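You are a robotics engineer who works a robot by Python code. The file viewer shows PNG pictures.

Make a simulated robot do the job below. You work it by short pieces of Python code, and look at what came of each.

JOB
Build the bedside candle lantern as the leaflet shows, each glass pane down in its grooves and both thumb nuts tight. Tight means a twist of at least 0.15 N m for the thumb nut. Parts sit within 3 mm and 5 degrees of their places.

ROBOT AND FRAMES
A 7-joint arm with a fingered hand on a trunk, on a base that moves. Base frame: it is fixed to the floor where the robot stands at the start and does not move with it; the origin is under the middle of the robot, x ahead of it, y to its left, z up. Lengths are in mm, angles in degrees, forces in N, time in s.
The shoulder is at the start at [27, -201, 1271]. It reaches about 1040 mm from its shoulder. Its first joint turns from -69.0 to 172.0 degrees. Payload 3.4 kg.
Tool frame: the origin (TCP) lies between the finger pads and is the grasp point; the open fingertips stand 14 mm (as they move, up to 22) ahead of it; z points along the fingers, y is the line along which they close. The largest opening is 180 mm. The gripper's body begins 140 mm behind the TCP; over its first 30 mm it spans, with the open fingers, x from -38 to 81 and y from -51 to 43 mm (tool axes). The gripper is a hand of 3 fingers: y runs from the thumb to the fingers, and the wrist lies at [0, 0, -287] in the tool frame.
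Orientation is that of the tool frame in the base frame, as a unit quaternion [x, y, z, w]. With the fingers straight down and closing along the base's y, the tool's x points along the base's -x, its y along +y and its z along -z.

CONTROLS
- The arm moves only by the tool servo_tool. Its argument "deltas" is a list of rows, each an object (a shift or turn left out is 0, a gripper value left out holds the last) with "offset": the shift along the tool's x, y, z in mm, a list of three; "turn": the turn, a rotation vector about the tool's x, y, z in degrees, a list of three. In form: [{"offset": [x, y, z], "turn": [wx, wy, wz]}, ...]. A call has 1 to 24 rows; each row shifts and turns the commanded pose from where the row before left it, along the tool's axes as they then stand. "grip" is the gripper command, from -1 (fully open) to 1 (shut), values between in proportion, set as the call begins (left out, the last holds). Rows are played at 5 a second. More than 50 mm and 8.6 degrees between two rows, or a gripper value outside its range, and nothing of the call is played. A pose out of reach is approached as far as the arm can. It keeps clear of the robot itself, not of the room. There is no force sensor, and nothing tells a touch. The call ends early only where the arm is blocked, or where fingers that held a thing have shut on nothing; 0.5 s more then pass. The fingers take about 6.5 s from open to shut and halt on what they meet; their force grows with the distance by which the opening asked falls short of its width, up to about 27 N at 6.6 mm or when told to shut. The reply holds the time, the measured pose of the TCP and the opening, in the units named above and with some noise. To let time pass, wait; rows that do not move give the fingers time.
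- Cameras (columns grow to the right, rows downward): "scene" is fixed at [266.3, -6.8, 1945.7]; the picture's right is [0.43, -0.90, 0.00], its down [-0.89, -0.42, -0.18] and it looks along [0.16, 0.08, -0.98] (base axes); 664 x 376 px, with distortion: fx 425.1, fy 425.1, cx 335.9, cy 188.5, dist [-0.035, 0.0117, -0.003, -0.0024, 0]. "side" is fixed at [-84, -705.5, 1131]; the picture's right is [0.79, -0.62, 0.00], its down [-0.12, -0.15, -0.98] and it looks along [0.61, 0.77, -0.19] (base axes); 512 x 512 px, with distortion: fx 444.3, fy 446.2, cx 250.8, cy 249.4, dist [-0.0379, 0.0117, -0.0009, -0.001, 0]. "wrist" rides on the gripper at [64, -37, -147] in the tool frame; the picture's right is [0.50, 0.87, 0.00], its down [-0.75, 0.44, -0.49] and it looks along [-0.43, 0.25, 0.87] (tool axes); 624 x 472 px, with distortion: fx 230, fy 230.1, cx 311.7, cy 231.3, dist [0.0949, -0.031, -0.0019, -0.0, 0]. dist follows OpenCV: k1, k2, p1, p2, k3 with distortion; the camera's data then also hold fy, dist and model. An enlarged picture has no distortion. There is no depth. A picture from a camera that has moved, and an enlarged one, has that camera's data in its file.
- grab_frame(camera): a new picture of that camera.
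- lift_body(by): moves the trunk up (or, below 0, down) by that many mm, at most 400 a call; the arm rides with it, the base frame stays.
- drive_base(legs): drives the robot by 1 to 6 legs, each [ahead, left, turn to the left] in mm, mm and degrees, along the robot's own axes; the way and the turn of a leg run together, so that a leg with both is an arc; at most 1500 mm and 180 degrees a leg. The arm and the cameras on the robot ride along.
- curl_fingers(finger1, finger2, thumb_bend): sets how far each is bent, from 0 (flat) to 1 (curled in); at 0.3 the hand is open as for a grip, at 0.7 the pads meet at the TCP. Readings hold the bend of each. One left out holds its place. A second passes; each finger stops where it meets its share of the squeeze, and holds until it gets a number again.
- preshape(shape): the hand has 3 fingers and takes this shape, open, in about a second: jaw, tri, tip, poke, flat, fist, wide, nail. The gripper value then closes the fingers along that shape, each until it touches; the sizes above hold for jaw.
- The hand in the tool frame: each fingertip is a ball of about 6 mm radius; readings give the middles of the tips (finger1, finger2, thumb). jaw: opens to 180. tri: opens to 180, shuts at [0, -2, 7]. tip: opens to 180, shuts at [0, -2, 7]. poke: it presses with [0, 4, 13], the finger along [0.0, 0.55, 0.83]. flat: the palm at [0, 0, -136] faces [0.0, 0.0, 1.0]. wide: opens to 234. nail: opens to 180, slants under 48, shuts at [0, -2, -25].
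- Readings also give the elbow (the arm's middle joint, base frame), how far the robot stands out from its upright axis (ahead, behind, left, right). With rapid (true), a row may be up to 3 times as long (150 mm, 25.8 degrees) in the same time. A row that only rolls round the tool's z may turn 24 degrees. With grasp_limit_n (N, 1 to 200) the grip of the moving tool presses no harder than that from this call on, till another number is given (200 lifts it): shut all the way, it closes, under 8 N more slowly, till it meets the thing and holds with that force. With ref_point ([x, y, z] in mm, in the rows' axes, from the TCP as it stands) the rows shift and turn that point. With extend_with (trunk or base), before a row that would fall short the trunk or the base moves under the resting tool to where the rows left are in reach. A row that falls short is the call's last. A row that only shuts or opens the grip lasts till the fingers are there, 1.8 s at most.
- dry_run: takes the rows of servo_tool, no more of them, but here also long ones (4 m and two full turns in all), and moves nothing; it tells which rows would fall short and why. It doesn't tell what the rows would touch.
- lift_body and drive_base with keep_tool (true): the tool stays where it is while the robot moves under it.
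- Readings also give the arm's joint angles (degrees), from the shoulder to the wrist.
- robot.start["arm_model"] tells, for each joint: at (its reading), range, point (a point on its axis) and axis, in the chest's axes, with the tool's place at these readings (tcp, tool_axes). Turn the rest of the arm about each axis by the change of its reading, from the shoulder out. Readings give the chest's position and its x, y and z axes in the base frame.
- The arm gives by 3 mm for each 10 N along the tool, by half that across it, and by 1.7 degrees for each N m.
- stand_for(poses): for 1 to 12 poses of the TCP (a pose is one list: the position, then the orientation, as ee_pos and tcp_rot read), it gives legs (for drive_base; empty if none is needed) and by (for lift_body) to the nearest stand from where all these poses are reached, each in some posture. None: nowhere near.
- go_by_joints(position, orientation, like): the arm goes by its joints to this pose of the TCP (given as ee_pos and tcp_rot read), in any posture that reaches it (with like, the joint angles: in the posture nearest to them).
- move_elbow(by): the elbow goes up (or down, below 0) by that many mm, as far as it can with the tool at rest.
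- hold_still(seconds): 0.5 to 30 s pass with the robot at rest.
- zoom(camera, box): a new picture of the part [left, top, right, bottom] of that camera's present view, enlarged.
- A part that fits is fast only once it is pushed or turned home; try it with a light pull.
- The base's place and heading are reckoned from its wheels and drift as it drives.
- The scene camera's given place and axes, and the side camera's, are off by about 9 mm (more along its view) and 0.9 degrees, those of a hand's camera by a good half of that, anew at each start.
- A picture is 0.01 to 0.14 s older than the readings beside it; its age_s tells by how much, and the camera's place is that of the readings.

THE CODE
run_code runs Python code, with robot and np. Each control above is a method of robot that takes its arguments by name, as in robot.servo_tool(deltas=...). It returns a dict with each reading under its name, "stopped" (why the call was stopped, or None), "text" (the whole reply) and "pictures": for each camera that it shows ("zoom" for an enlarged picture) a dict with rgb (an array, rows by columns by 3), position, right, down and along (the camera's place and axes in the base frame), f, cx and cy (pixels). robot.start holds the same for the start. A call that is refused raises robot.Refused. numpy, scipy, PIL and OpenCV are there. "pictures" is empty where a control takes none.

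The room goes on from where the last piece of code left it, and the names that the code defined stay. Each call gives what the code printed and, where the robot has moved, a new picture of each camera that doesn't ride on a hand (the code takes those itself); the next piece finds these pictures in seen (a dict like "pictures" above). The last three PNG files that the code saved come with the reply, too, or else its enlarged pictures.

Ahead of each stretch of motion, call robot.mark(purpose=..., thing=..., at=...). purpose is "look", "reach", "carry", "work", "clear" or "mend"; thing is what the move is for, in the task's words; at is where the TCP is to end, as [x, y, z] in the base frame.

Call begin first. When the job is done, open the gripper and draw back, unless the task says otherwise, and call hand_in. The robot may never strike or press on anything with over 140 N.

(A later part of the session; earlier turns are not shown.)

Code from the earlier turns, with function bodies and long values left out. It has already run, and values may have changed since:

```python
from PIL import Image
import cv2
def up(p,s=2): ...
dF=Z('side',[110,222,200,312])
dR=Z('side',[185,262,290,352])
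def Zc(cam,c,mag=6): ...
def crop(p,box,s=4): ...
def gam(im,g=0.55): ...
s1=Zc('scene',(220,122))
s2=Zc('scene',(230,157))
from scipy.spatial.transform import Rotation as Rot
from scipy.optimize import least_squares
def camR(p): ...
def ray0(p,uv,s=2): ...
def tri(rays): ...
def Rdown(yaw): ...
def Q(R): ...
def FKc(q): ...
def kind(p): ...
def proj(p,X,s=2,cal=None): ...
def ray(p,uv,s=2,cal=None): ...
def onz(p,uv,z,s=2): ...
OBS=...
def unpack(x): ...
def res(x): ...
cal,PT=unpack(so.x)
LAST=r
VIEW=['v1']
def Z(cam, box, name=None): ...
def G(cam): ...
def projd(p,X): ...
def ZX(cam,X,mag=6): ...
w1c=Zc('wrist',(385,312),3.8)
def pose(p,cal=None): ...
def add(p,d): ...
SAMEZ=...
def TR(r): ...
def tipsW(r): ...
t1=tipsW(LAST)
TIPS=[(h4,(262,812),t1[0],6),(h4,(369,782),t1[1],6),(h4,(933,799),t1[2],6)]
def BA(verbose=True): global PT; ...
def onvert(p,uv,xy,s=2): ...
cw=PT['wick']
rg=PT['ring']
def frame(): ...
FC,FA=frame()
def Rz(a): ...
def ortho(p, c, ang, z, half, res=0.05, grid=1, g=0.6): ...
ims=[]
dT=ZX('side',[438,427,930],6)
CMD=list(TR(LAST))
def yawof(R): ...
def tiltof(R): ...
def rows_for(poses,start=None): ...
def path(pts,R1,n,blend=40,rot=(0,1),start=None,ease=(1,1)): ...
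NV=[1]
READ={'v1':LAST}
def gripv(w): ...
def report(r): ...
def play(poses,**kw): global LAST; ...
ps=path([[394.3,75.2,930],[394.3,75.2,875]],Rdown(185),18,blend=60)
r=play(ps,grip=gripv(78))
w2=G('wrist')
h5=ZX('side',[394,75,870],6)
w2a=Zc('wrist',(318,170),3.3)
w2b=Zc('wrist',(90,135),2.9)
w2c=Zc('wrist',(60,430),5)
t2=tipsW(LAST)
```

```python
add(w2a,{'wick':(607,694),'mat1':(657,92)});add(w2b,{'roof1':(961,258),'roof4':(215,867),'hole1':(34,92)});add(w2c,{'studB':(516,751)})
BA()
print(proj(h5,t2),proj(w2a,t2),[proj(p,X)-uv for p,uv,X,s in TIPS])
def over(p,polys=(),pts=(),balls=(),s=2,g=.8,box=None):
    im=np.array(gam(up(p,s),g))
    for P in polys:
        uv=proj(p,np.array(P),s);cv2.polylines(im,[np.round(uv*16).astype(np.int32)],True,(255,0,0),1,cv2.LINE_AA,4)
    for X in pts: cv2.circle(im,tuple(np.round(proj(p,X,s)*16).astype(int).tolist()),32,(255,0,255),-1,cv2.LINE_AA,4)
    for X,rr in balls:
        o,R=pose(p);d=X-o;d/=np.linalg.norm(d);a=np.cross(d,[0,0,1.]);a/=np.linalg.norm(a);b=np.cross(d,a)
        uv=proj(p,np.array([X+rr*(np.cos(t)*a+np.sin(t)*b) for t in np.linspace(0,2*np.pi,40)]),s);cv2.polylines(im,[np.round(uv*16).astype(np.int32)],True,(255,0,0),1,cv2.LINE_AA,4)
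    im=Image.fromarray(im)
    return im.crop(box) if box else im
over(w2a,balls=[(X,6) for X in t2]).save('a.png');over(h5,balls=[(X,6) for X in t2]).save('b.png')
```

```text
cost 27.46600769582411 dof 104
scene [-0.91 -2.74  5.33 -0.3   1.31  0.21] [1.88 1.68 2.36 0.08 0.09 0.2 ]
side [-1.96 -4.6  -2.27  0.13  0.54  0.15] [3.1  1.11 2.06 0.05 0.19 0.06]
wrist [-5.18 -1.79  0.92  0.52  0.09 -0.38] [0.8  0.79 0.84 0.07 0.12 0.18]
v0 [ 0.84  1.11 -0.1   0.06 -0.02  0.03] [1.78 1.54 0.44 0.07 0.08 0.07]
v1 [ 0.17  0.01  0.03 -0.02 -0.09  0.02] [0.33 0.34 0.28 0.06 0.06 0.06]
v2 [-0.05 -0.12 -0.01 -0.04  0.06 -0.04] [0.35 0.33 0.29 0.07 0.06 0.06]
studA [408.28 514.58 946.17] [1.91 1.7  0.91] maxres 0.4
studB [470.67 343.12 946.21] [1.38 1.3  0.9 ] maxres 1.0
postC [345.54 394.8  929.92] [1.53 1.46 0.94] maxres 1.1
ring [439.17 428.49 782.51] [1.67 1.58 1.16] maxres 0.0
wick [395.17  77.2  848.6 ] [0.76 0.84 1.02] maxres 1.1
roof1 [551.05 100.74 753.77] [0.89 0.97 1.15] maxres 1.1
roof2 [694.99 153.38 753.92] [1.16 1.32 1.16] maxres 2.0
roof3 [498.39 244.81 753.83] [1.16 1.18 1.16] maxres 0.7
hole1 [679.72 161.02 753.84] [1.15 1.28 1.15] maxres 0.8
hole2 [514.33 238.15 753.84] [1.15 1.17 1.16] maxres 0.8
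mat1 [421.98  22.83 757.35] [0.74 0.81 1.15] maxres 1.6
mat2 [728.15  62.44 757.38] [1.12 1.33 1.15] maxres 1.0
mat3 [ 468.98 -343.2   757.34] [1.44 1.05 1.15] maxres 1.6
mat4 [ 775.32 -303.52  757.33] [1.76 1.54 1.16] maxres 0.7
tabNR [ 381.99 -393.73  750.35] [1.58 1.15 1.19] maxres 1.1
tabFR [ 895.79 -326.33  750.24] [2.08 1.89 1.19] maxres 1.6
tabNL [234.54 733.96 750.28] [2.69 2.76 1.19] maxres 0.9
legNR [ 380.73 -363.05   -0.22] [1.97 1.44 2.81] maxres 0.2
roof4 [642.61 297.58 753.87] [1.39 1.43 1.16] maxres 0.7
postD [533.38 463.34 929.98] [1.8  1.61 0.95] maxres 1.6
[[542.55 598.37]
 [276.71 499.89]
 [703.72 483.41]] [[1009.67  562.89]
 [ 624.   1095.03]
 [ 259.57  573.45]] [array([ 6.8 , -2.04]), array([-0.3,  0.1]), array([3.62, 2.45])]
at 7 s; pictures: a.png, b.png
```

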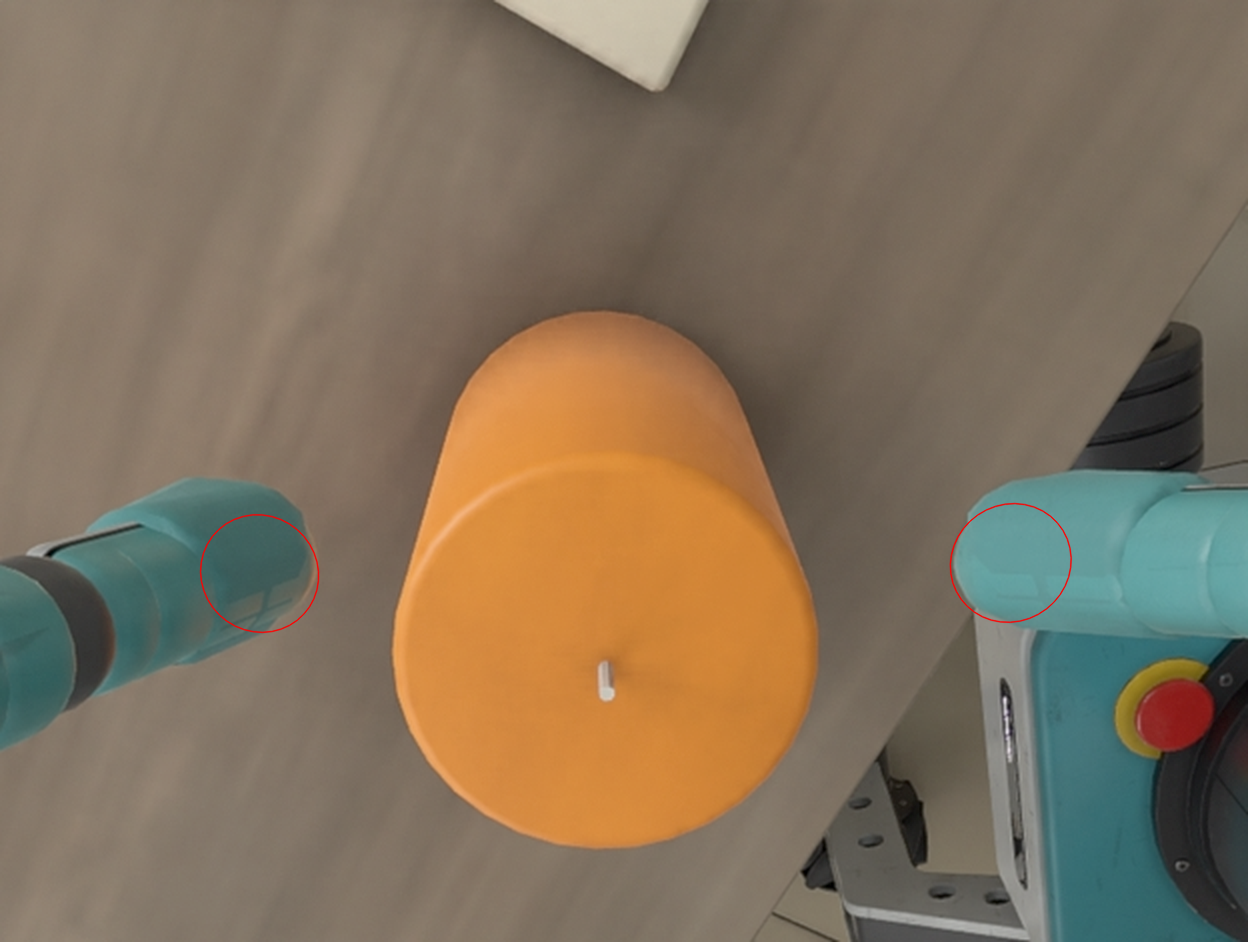

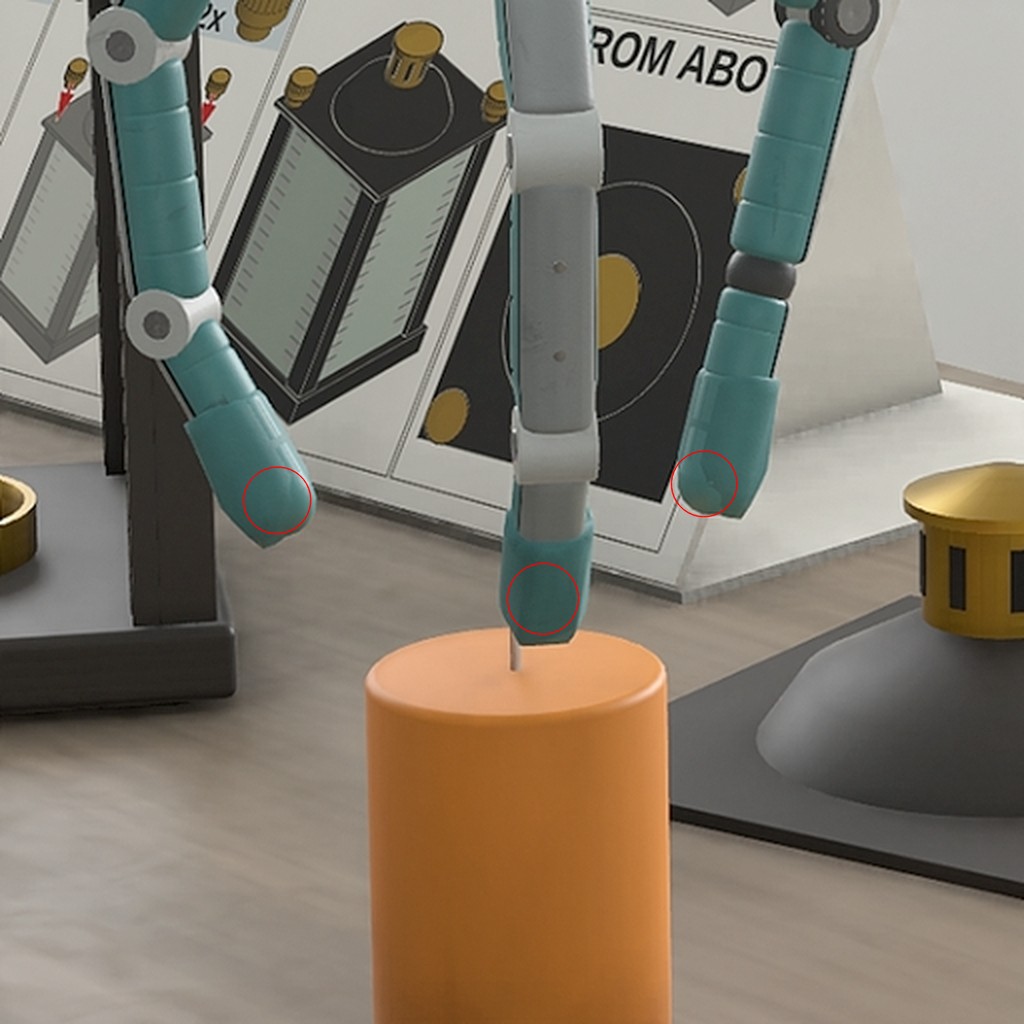

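```python
r=play(path([[395.9,77.0,826]],Rdown(185),6),grip=gripv(64))
r=play([tuple(CMD)]*1,grip=1,grasp_limit_n=15)
w3a=Zc('wrist',(318,230),3.3);up(w3a).save('a.png')
h6=ZX('side',[394,75,820],6);over(h6,pts=[PT['wick']],balls=[(X,6) for X in tipsW(r)]).save('b.png')
print(proj(w3a,PT['wick']))
```

```text
t 8.9 stop None pos [395.6  79.2 827.1] err [-0.3  2.2  1.1] yaw 184.78/185.00 tilt [-0.08  0.08] w 63.4 
  tips [[33.0, 19.2, 6.9], [-32.5, 19.0, 7.0], [-0.6, -38.7, 7.2]] q [4.8, 73.9, -22.3, 128.5, -114.3, 86.1, 84.9] elb [423.7, -271.8, 1155.2] trunk [-378.0, 165.0] [-27.1, 71.2, 46.8]
t 10.2 stop None pos [395.6  79.4 826.9] err [-0.3  2.4  0.9] yaw 184.78/185.00 tilt [-0.08  0.08] w 49.6 
  tips [[26.5, 16.7, 7.3], [-24.8, 15.6, 6.7], [0.0, -29.3, 6.3]] q [4.8, 73.9, -22.4, 128.5, -114.4, 86.1, 85.0] elb [423.7, -271.8, 1155.2] trunk [-378.0, 165.0] [-27.2, 71.2, 46.8]
[651.35 496.57]
at 10 s; pictures: scene, side, a.png, b.png
```

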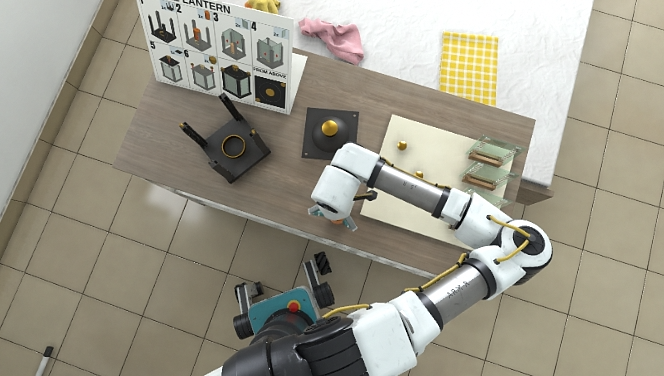

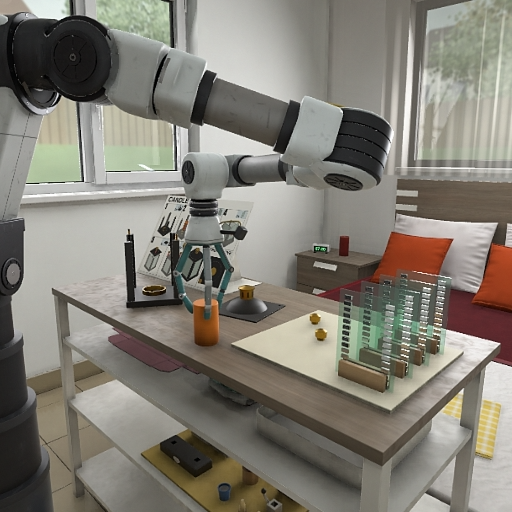

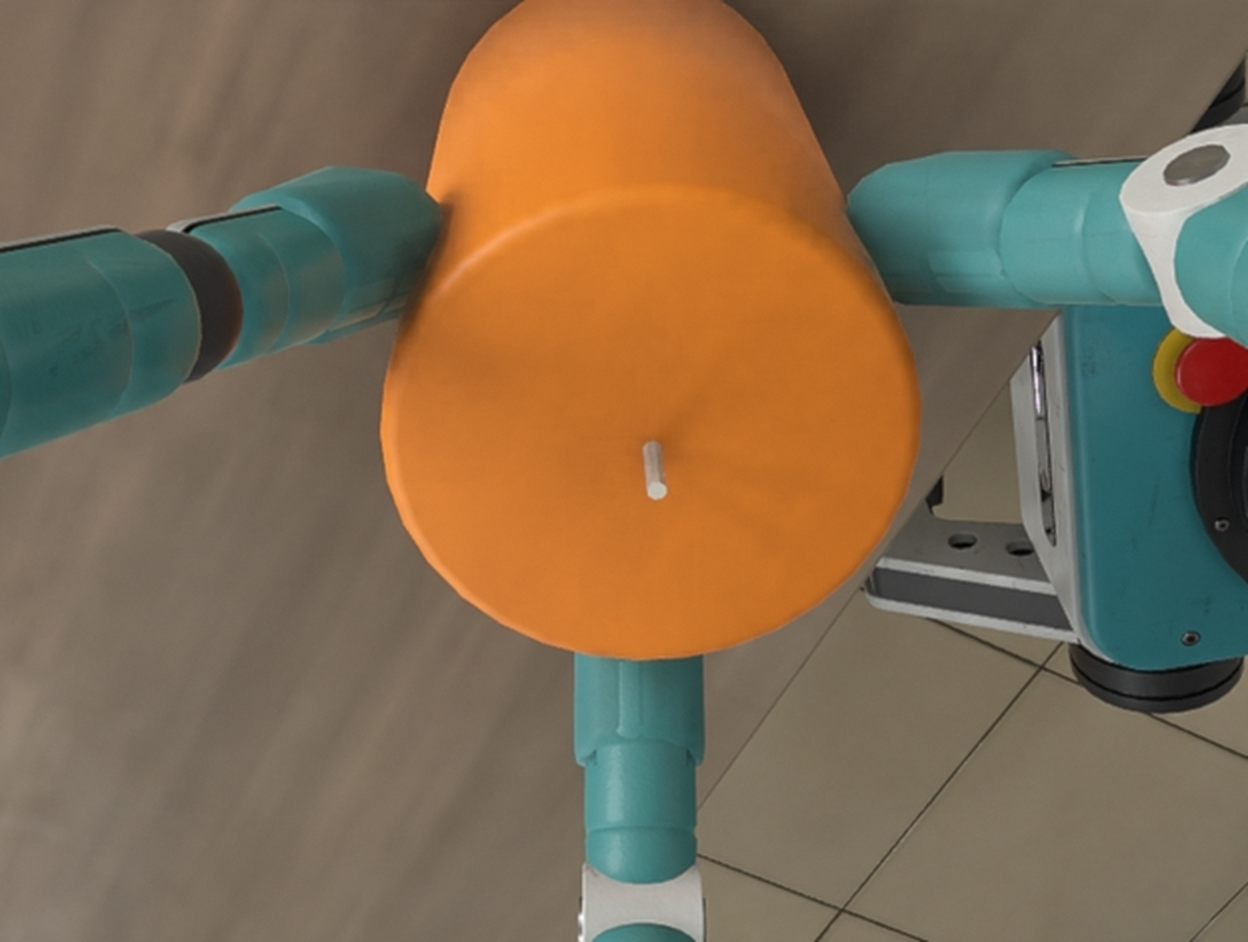

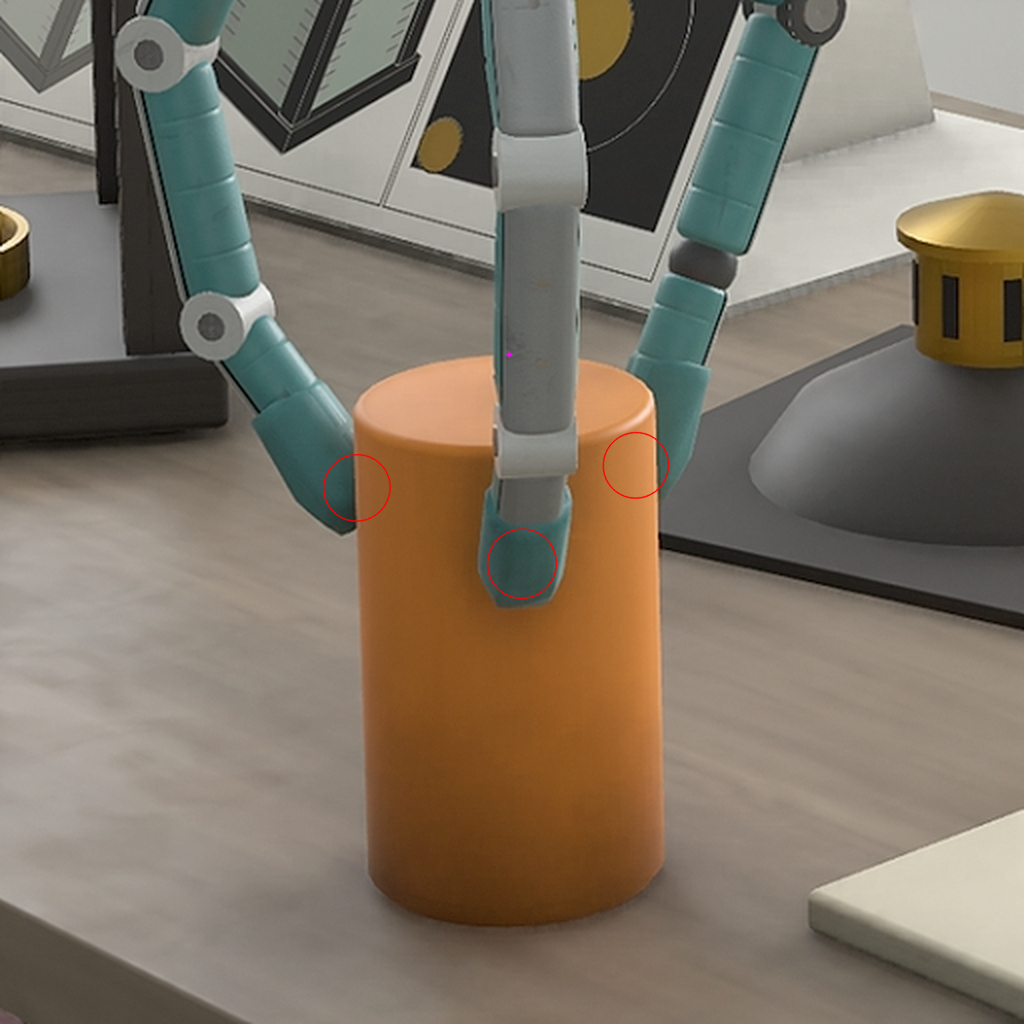

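```python
FC,FA=frame()
ps=path([[397,85,1050],[FC[0]+.5,FC[1],1050],[FC[0]+.5,FC[1],868]],Rdown(185),24,blend=[110,70])
print(max(np.linalg.norm(x['offset']) for x in rows_for(ps)));print(robot.dry_run(deltas=rows_for(ps))['text'])
robot.mark(purpose='carry',thing='candle',at=[440,429,847])
r=play(ps)
w4=G('wrist');up(w4).save('a.png')
h7=ZX('side',[440,429,830],6);up(h7).save('b.png')
s7=ZX('scene',[440,429,850],4.5);up(s7).save('c.png')
```

```text
frame [439.47 428.96 938.07] 64.99605679086233 65.04551846203205 129.0191385723717 141.38819544541568
38.081282988237625
every row is in reach
fingertips at the last pose, as now bent (base frame): [[425.0, 402.0, 862.0], [421.0, 454.0, 862.0], [468.0, 433.0, 863.0]]
t 15.4 stop None pos [438.4 431.4 869.2] err [-1.57  2.44  1.2 ] yaw 184.94/185.00 tilt [ 0.01 -0.16] w 49.4 
  tips [[26.8, 15.8, 7.2], [-24.6, 14.8, 7.6], [-0.5, -30.8, 6.4]] q [76.0, 31.0, -82.2, 78.3, -103.2, 87.3, 88.7] elb [488.1, 78.6, 1184.0] trunk [-378.0, 165.0] [-27.1, 71.2, 46.8]
at 15 s; pictures: scene, side, a.png, b.png, c.png
```

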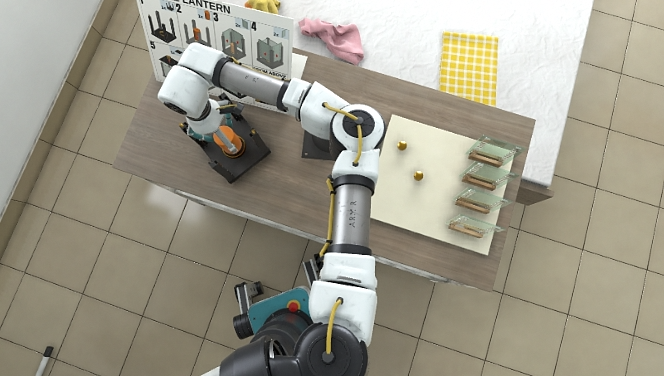

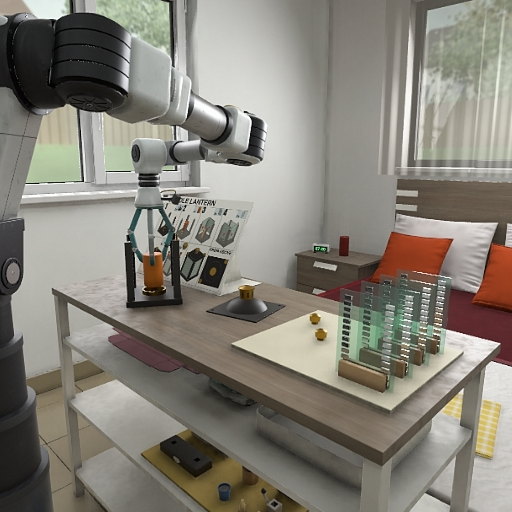

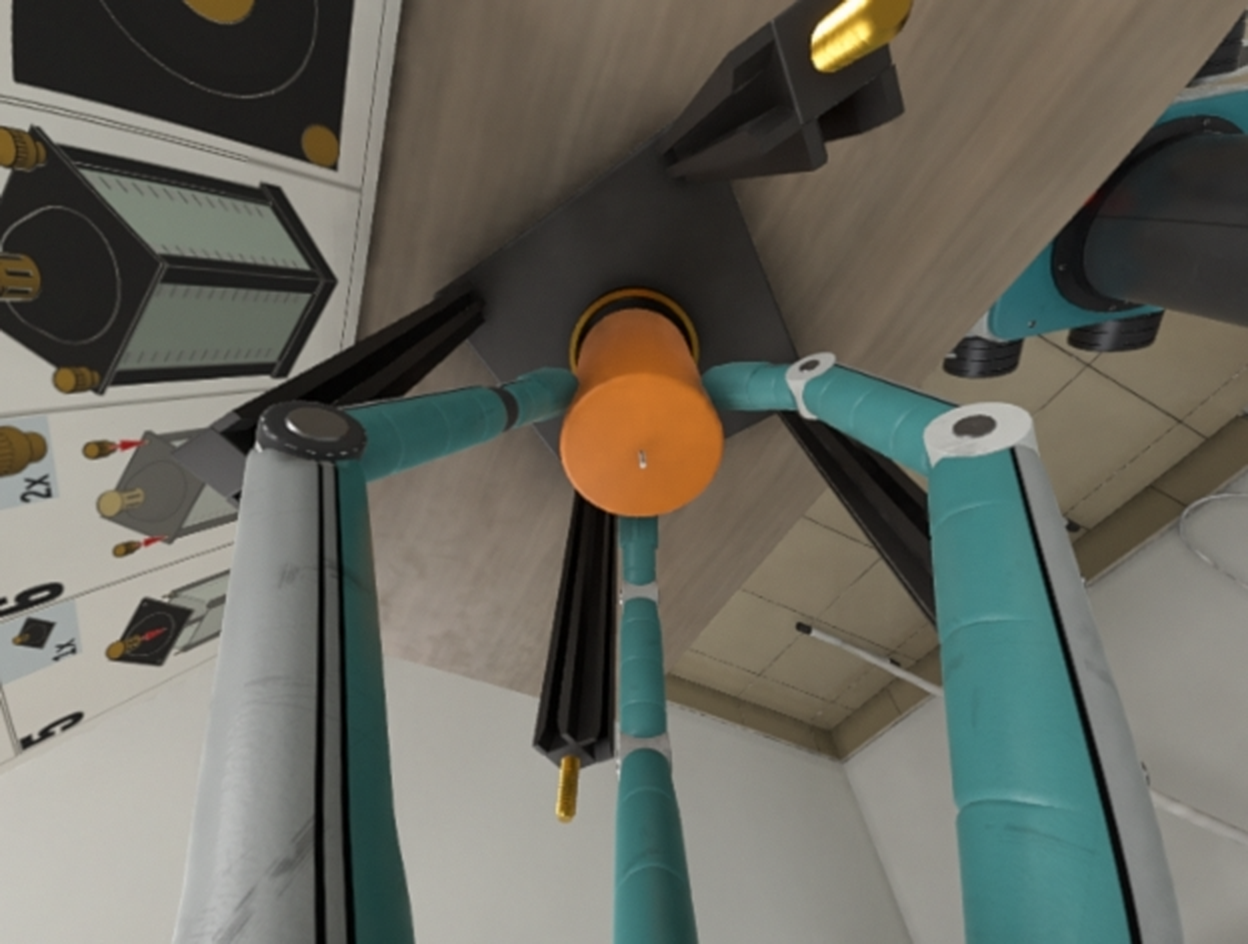

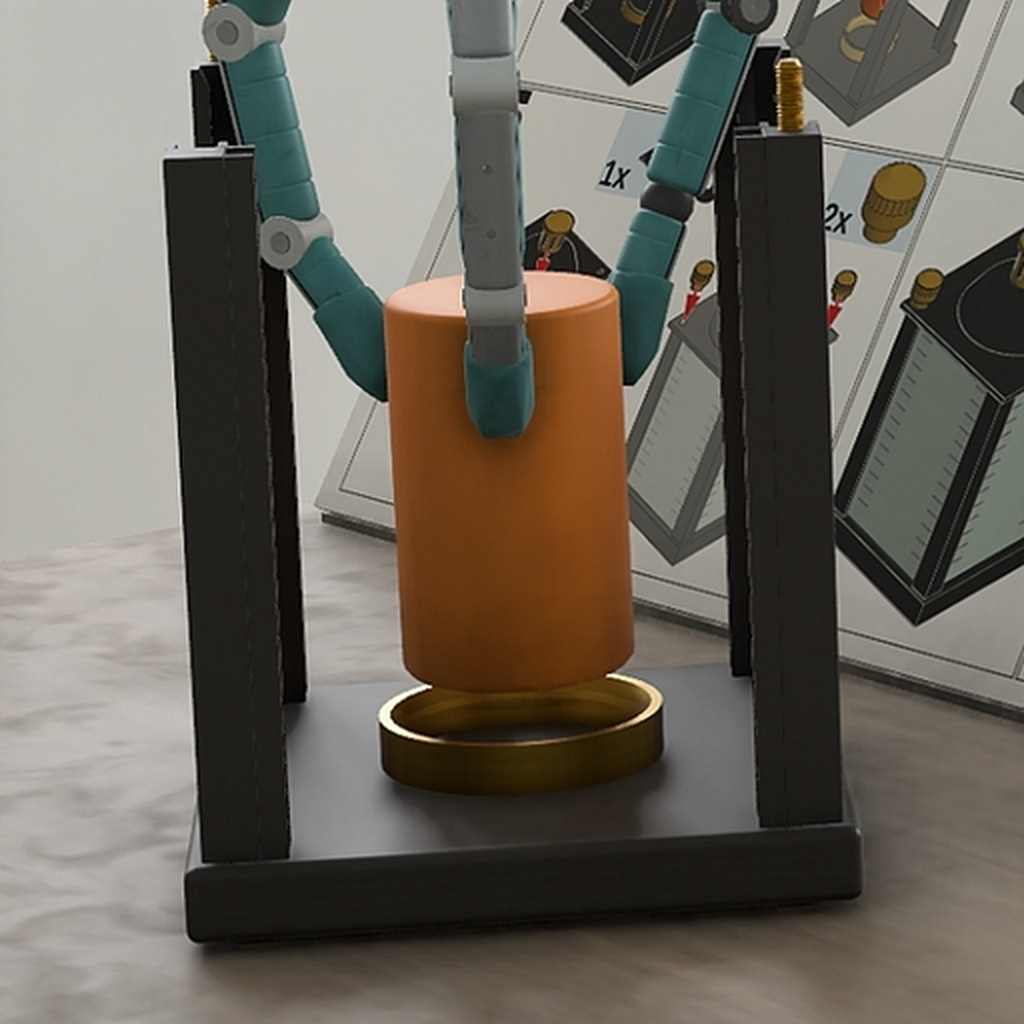

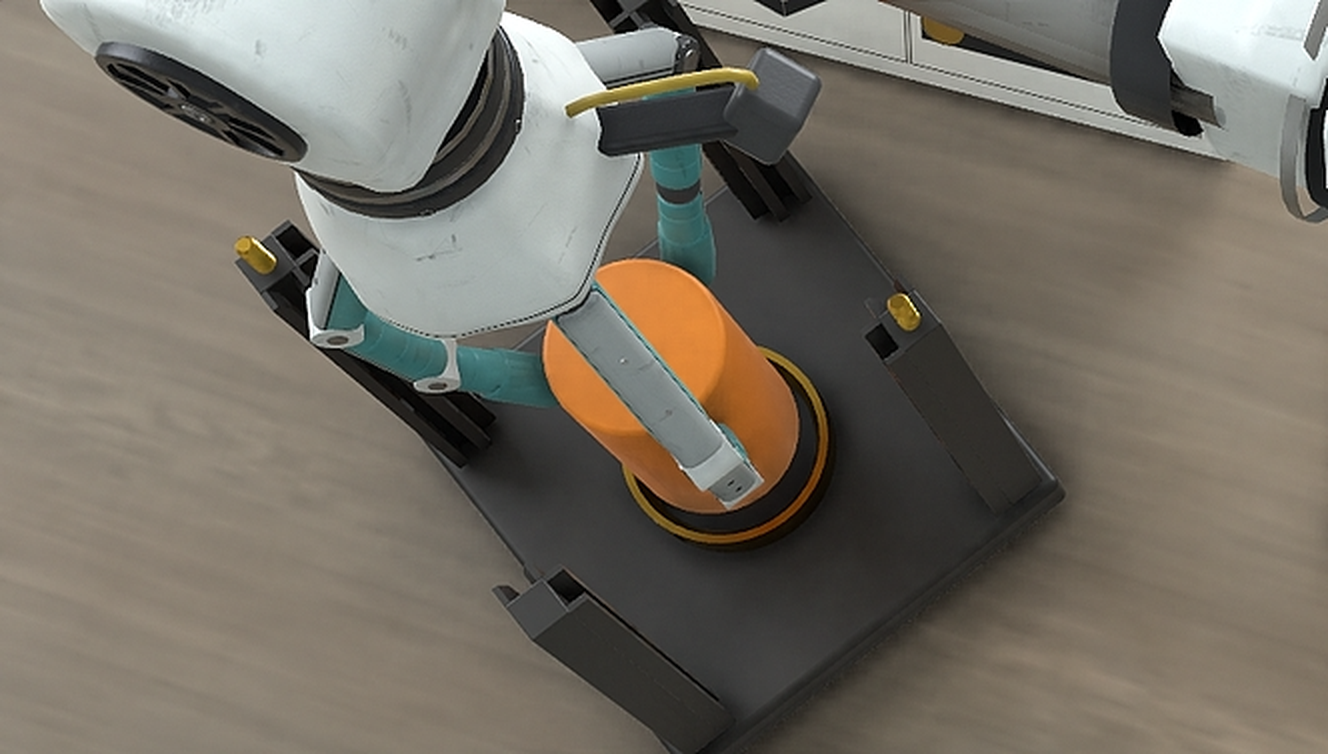

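```python
import re,json
def drytips():
    acc=[]
    T,R=TR(LAST)
    for k in range(8):
        d=np.ones(3)*(k-3.5)/8
        t=robot.dry_run(deltas=[{'offset':(R.T@d).tolist()}])['text']
        acc.append(json.loads(t[t.index('[['):t.index(']]')+2]))
    return np.mean(acc,0)-tipsW(LAST)
print(drytips())
w4a=Zc('wrist',(283,395),6);w4b=Zc('wrist',(420,45),5);w4c=Zc('wrist',(318,195),4)
def circ(c,r,R=np.eye(3),n=60): return [np.array(c)+R@[r*np.cos(t),r*np.sin(t),0] for t in np.linspace(0,2*np.pi,n)]
over(w4a,pts=[PT['studA']],g=.6).save('a.png');over(w4b,pts=[PT['studB']],g=.6).save('b.png');over(w4c,polys=[circ([FC[0],FC[1],782.4],33.2)],g=.7).save('c.png')
print(proj(w4a,PT['studA']),proj(w4b,PT['studB']))
```

```text
[[ 0.78 -1.44  0.17]
 [ 0.59 -0.86  0.72]
 [ 0.08 -1.78 -0.29]]
[609.36 649.82] [852.68  49.58]
at 15 s; pictures: scene, side, a.png, b.png, c.png
```

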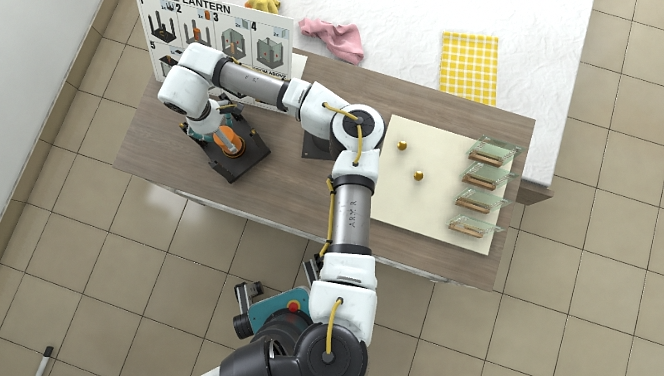

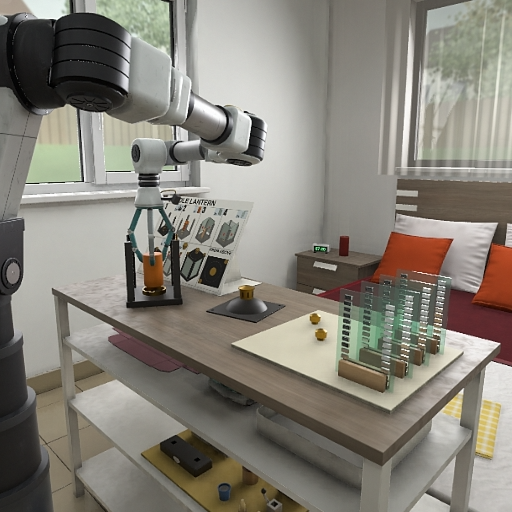

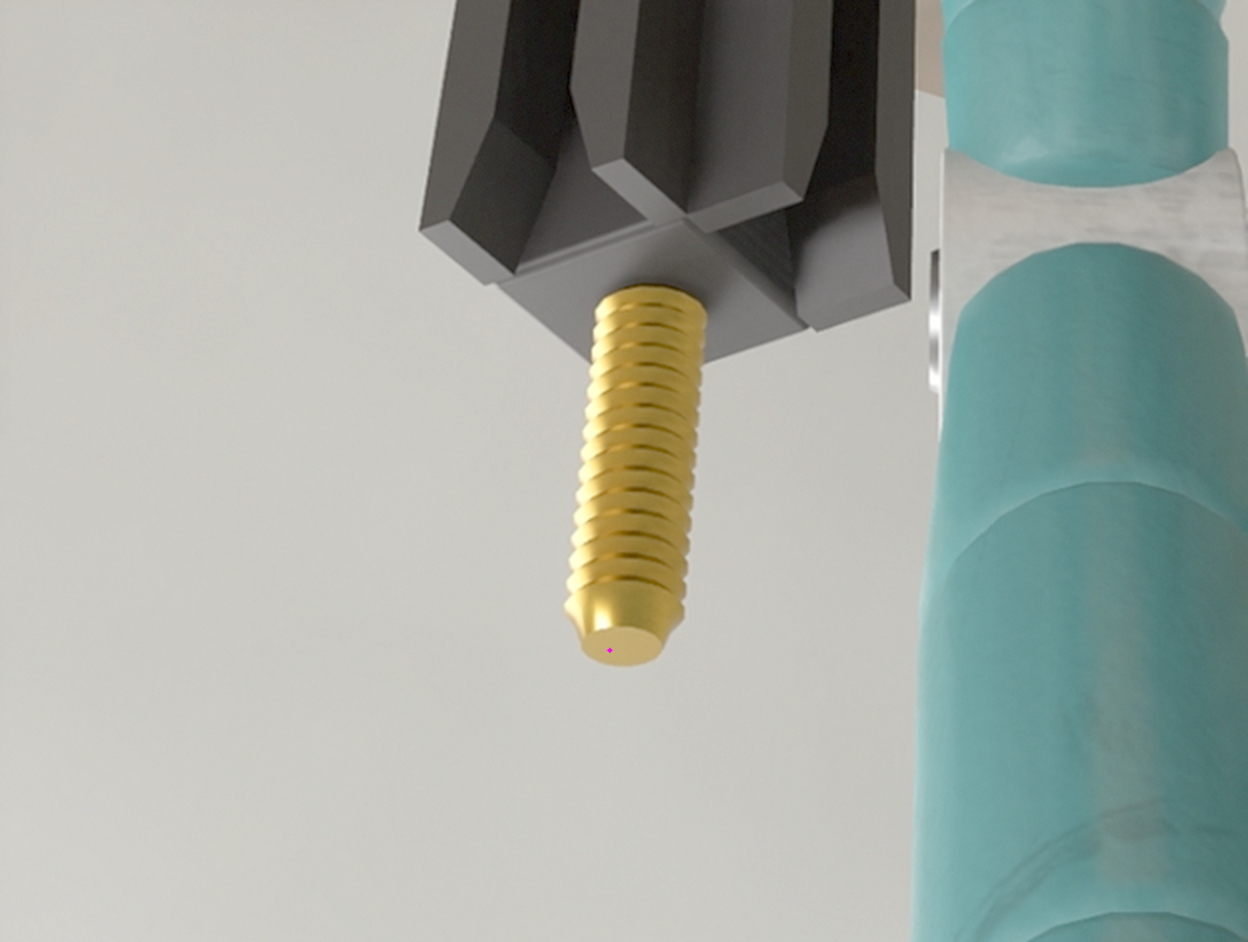

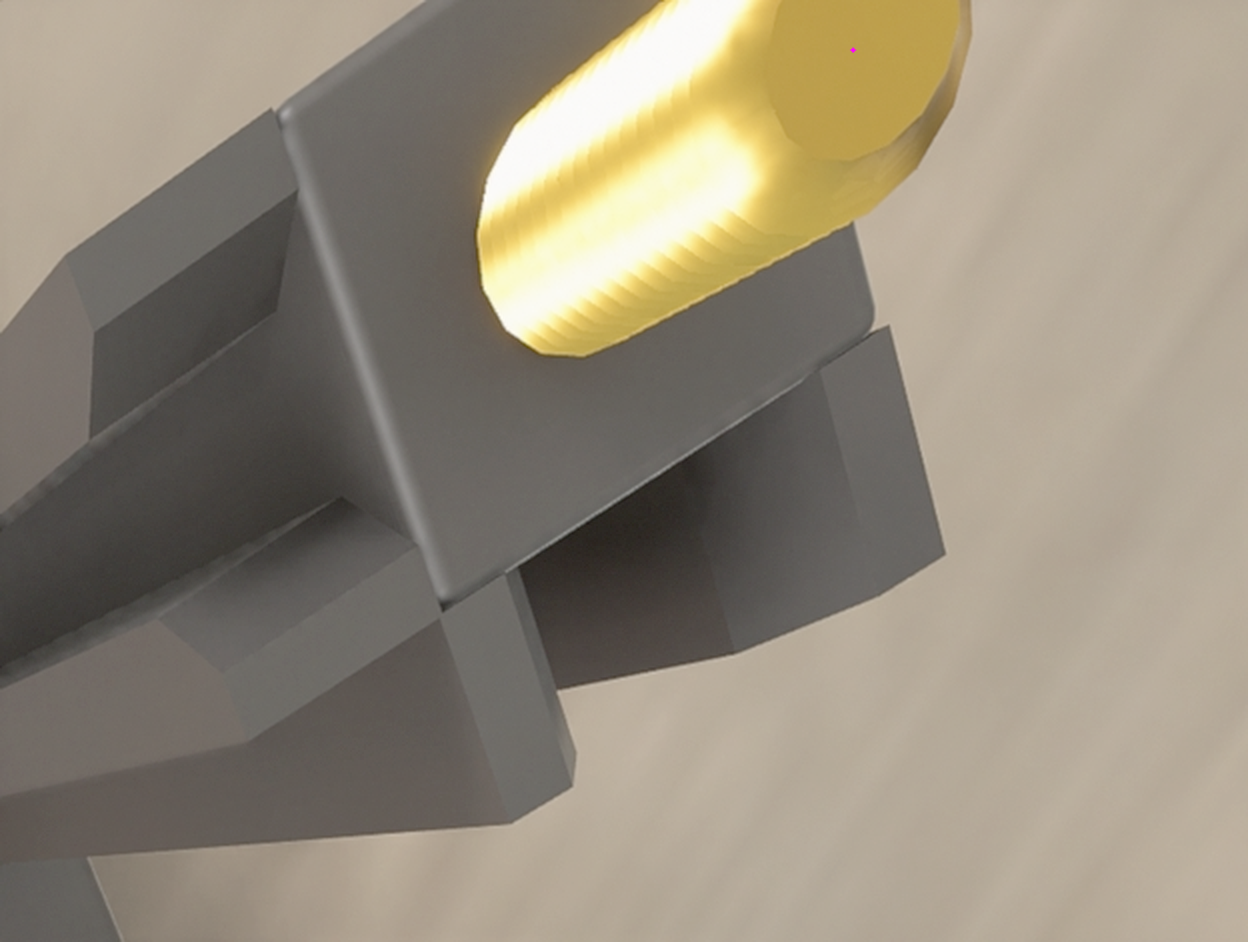

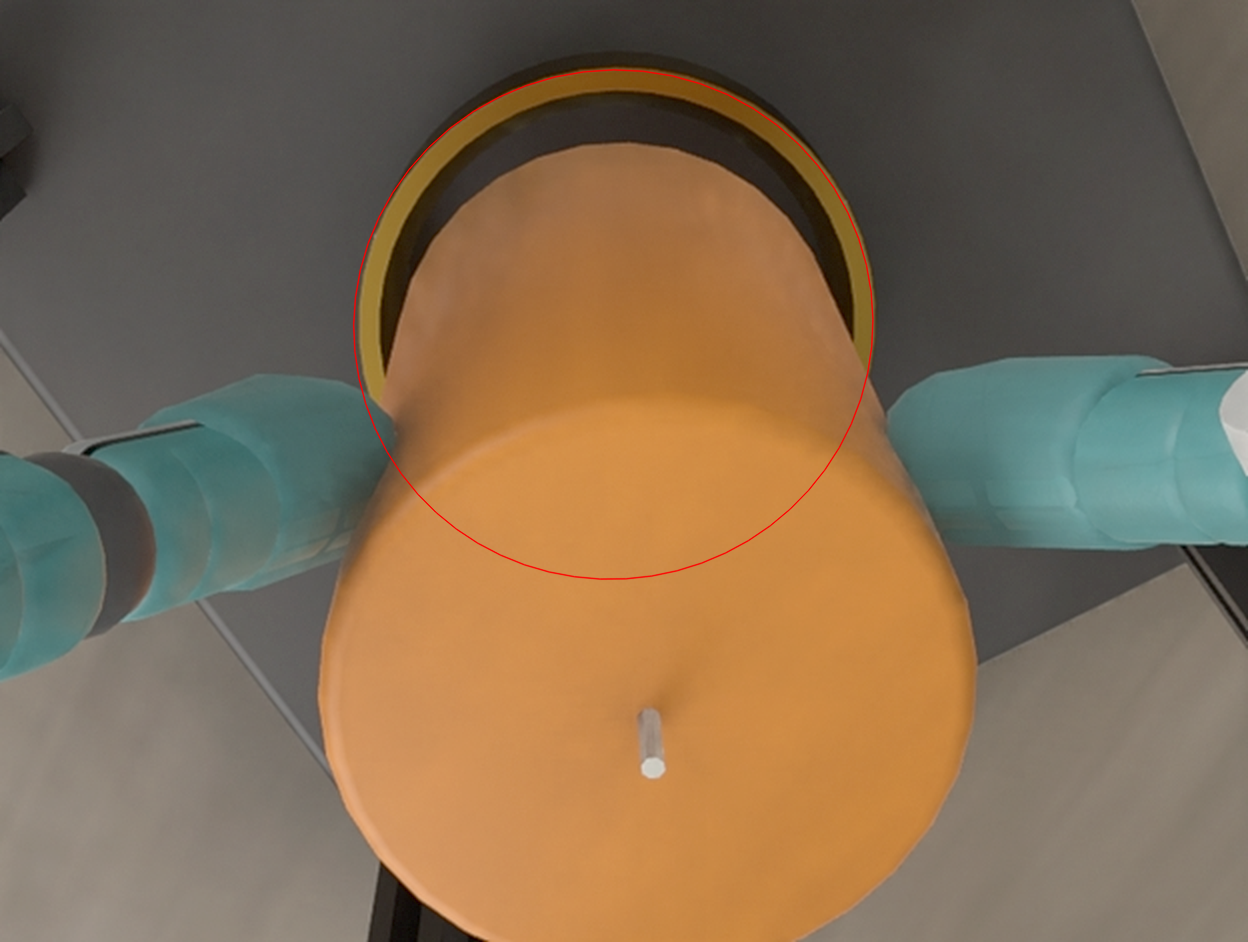

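```python
add(w4a,{'studA':(622,647),'inA':(686,215)});add(w4b,{'inB':(443,608),'studB':(864,53)})
add(s1,{'inA':(256,429),'inB':(1034,507)})
SAMEZ[1]=['postC','postD','inA','inB']
BA(False);FC,FA=frame()
for k in ['studA','studB','postC','postD','inA','inB','ring']: print(k,Rz(-FA)@(PT[k]-FC),[np.round(proj(p,PT[k])-uv,1).tolist() for p,uv in OBS[k]])
ZT=PT['inA'][2]
for uv in [(66,259),(96,331),(221,670),(248,739),(513,823),(573,786),(881,595),(945,554),(889,325),(273,108)]: print(Rz(-FA)@(onz(w4b,uv,ZT)-FC))
def fitcirc(obs,r=None,z=None,x0=None):
    def f(x):
        zz=x[2] if z is None else z;rr=x[3] if r is None else r
        return [np.linalg.norm(onz(p,uv,zz)[:2]-x[:2])-rr for p,uv in obs]
    so=least_squares(f,x0);return so.x,np.abs(so.fun).max()
T,R=TR(LAST);zb=T[2]-76.5
print(fitcirc([(w4c,uv) for uv in [(624,142),(524,168),(440,238),(415,278),(724,168),(795,230),(818,268)]],27,zb,[440,429,zb,27]))
print(fitcirc([(w4c,uv) for uv in [(618,66),(358,320),(875,320),(845,200),(400,183)]],33.2,782.4,[440,429,zb,27]))
print(Rz(-FA)@(onvert(h7,(519,660),FC)-FC),Rz(-FA)@(onvert(h7,(521,710),FC)-FC))
def dryT(rows):
    t=robot.dry_run(deltas=rows)['text'];return np.array(json.loads(t[t.index('[['):t.index(']]')+2]))
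print(robot.dry_run(deltas=[{'offset':[2000,0,0]}])['text'])
```

```text
cost 39.90774936992012 dof 112
scene [-1.24 -3.06  5.52 -0.28  1.29  0.28] [1.68 1.57 1.46 0.07 0.08 0.09]
side [-1.15 -4.68 -2.45  0.13  0.58  0.18] [1.52 1.07 1.35 0.04 0.09 0.04]
wrist [-5.01 -1.75  0.86  0.5   0.1  -0.38] [0.77 0.77 0.82 0.07 0.08 0.09]
v0 [ 1.37  0.79 -0.02  0.06 -0.04  0.1 ] [1.16 1.16 0.43 0.07 0.07 0.07]
v1 [ 0.17  0.01 -0.01 -0.02 -0.09  0.07] [0.33 0.34 0.26 0.06 0.06 0.05]
v2 [-0.07 -0.14 -0.06 -0.05  0.06  0.01] [0.33 0.31 0.24 0.06 0.06 0.06]
v5 [ 0.02  0.02  0.07 -0.01 -0.   -0.11] [0.34 0.33 0.26 0.07 0.08 0.06]
frame [439.06 428.84 937.85] 64.97844604358367 65.11233544747418 129.08521385793847 141.39504522648093
studA [ 64.45  64.39 946.03] [[-0.0, -0.6], [-0.1, -0.6], [0.0, -1.2], [0.2, 0.1], [0.3, -0.0]]
studB [-64.79 -64.54 946.16] [[0.2, 0.4], [-1.1, 0.1], [1.0, 0.5], [0.8, 0.1], [-0.2, -0.1], [-0.2, -0.0]]
postC [-70.61  70.69 929.59] [[-1.2, -0.1], [0.5, 0.3], [0.3, -0.0], [0.2, -0.4]]
postD [ 70.95 -70.54 929.61] [[-1.6, -0.6], [-0.9, 0.8]]
inA [ 58.34  58.28 929.65] [[-0.8, -0.0], [0.3, 3.5]]
inB [-58.66 -58.37 929.41] [[0.5, 0.1], [-0.1, -3.5]]
ring [ -0.68   0.02 782.36] [[0.1, -0.0], [-0.0, 0.0]]
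[-52.4  -71.27 929.65]
[-52.46 -69.42 929.65]
[-52.4  -60.3  929.65]
[-52.42 -58.29 929.65]
[-58.52 -52.18 929.65]
[-60.4  -52.18 929.65]
[-69.69 -52.18 929.65]
[-71.55 -52.22 929.65]
[-71.58 -58.27 929.65]
[-58.52 -71.33 929.65]
(array([438.96, 428.88, 792.7 ,  27.  ]), np.float64(0.22041302031443877))
(array([439.39, 428.42, 792.7 ,  27.  ]), np.float64(0.18435728083769476))
[  0.    -0.09 793.37] [  0.    -0.05 781.02]
Traceback (most recent call last):
  File "code23", line 20, in <module>
    print(robot.dry_run(deltas=[{'offset':[2000,0,0]}])['text'])
          ~~~~~~~~~~~~~^^^^^^^^^^^^^^^^^^^^^^^^^^^^^^^^
Refused: 2000 is not a number from -1500 to 1500
at 15 s; pictures: none, as the robot has not moved
```

```python
r=play(path([CMD[0]+[.4,-.5,-8],CMD[0]+[.4,-.5,-23]],CMD[1],5,blend=4))
h8=ZX('side',[440,429,830],6);up(h8).save('a.png')
sP1=ZX('scene',[540,-250,880],6);sP2=ZX('scene',[680,-232,880],6)
up(sP1).save('b.png');up(sP2).save('c.png')
```

```text
t 16.7 stop None pos [439.9 430.4 846.4] err [-0.47  1.94  1.4 ] yaw 184.94/185.00 tilt [ 0. -0.] w 49.4 
  tips [[26.8, 15.8, 7.2], [-25.4, 14.2, 6.4], [-0.5, -30.8, 6.4]] q [74.4, 30.8, -82.7, 77.2, -104.2, 85.3, 87.9] elb [487.2, 77.3, 1172.8] trunk [-378.0, 165.0] [-27.2, 71.2, 46.8]
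at 17 s; pictures: scene, side, a.png, b.png, c.png
```

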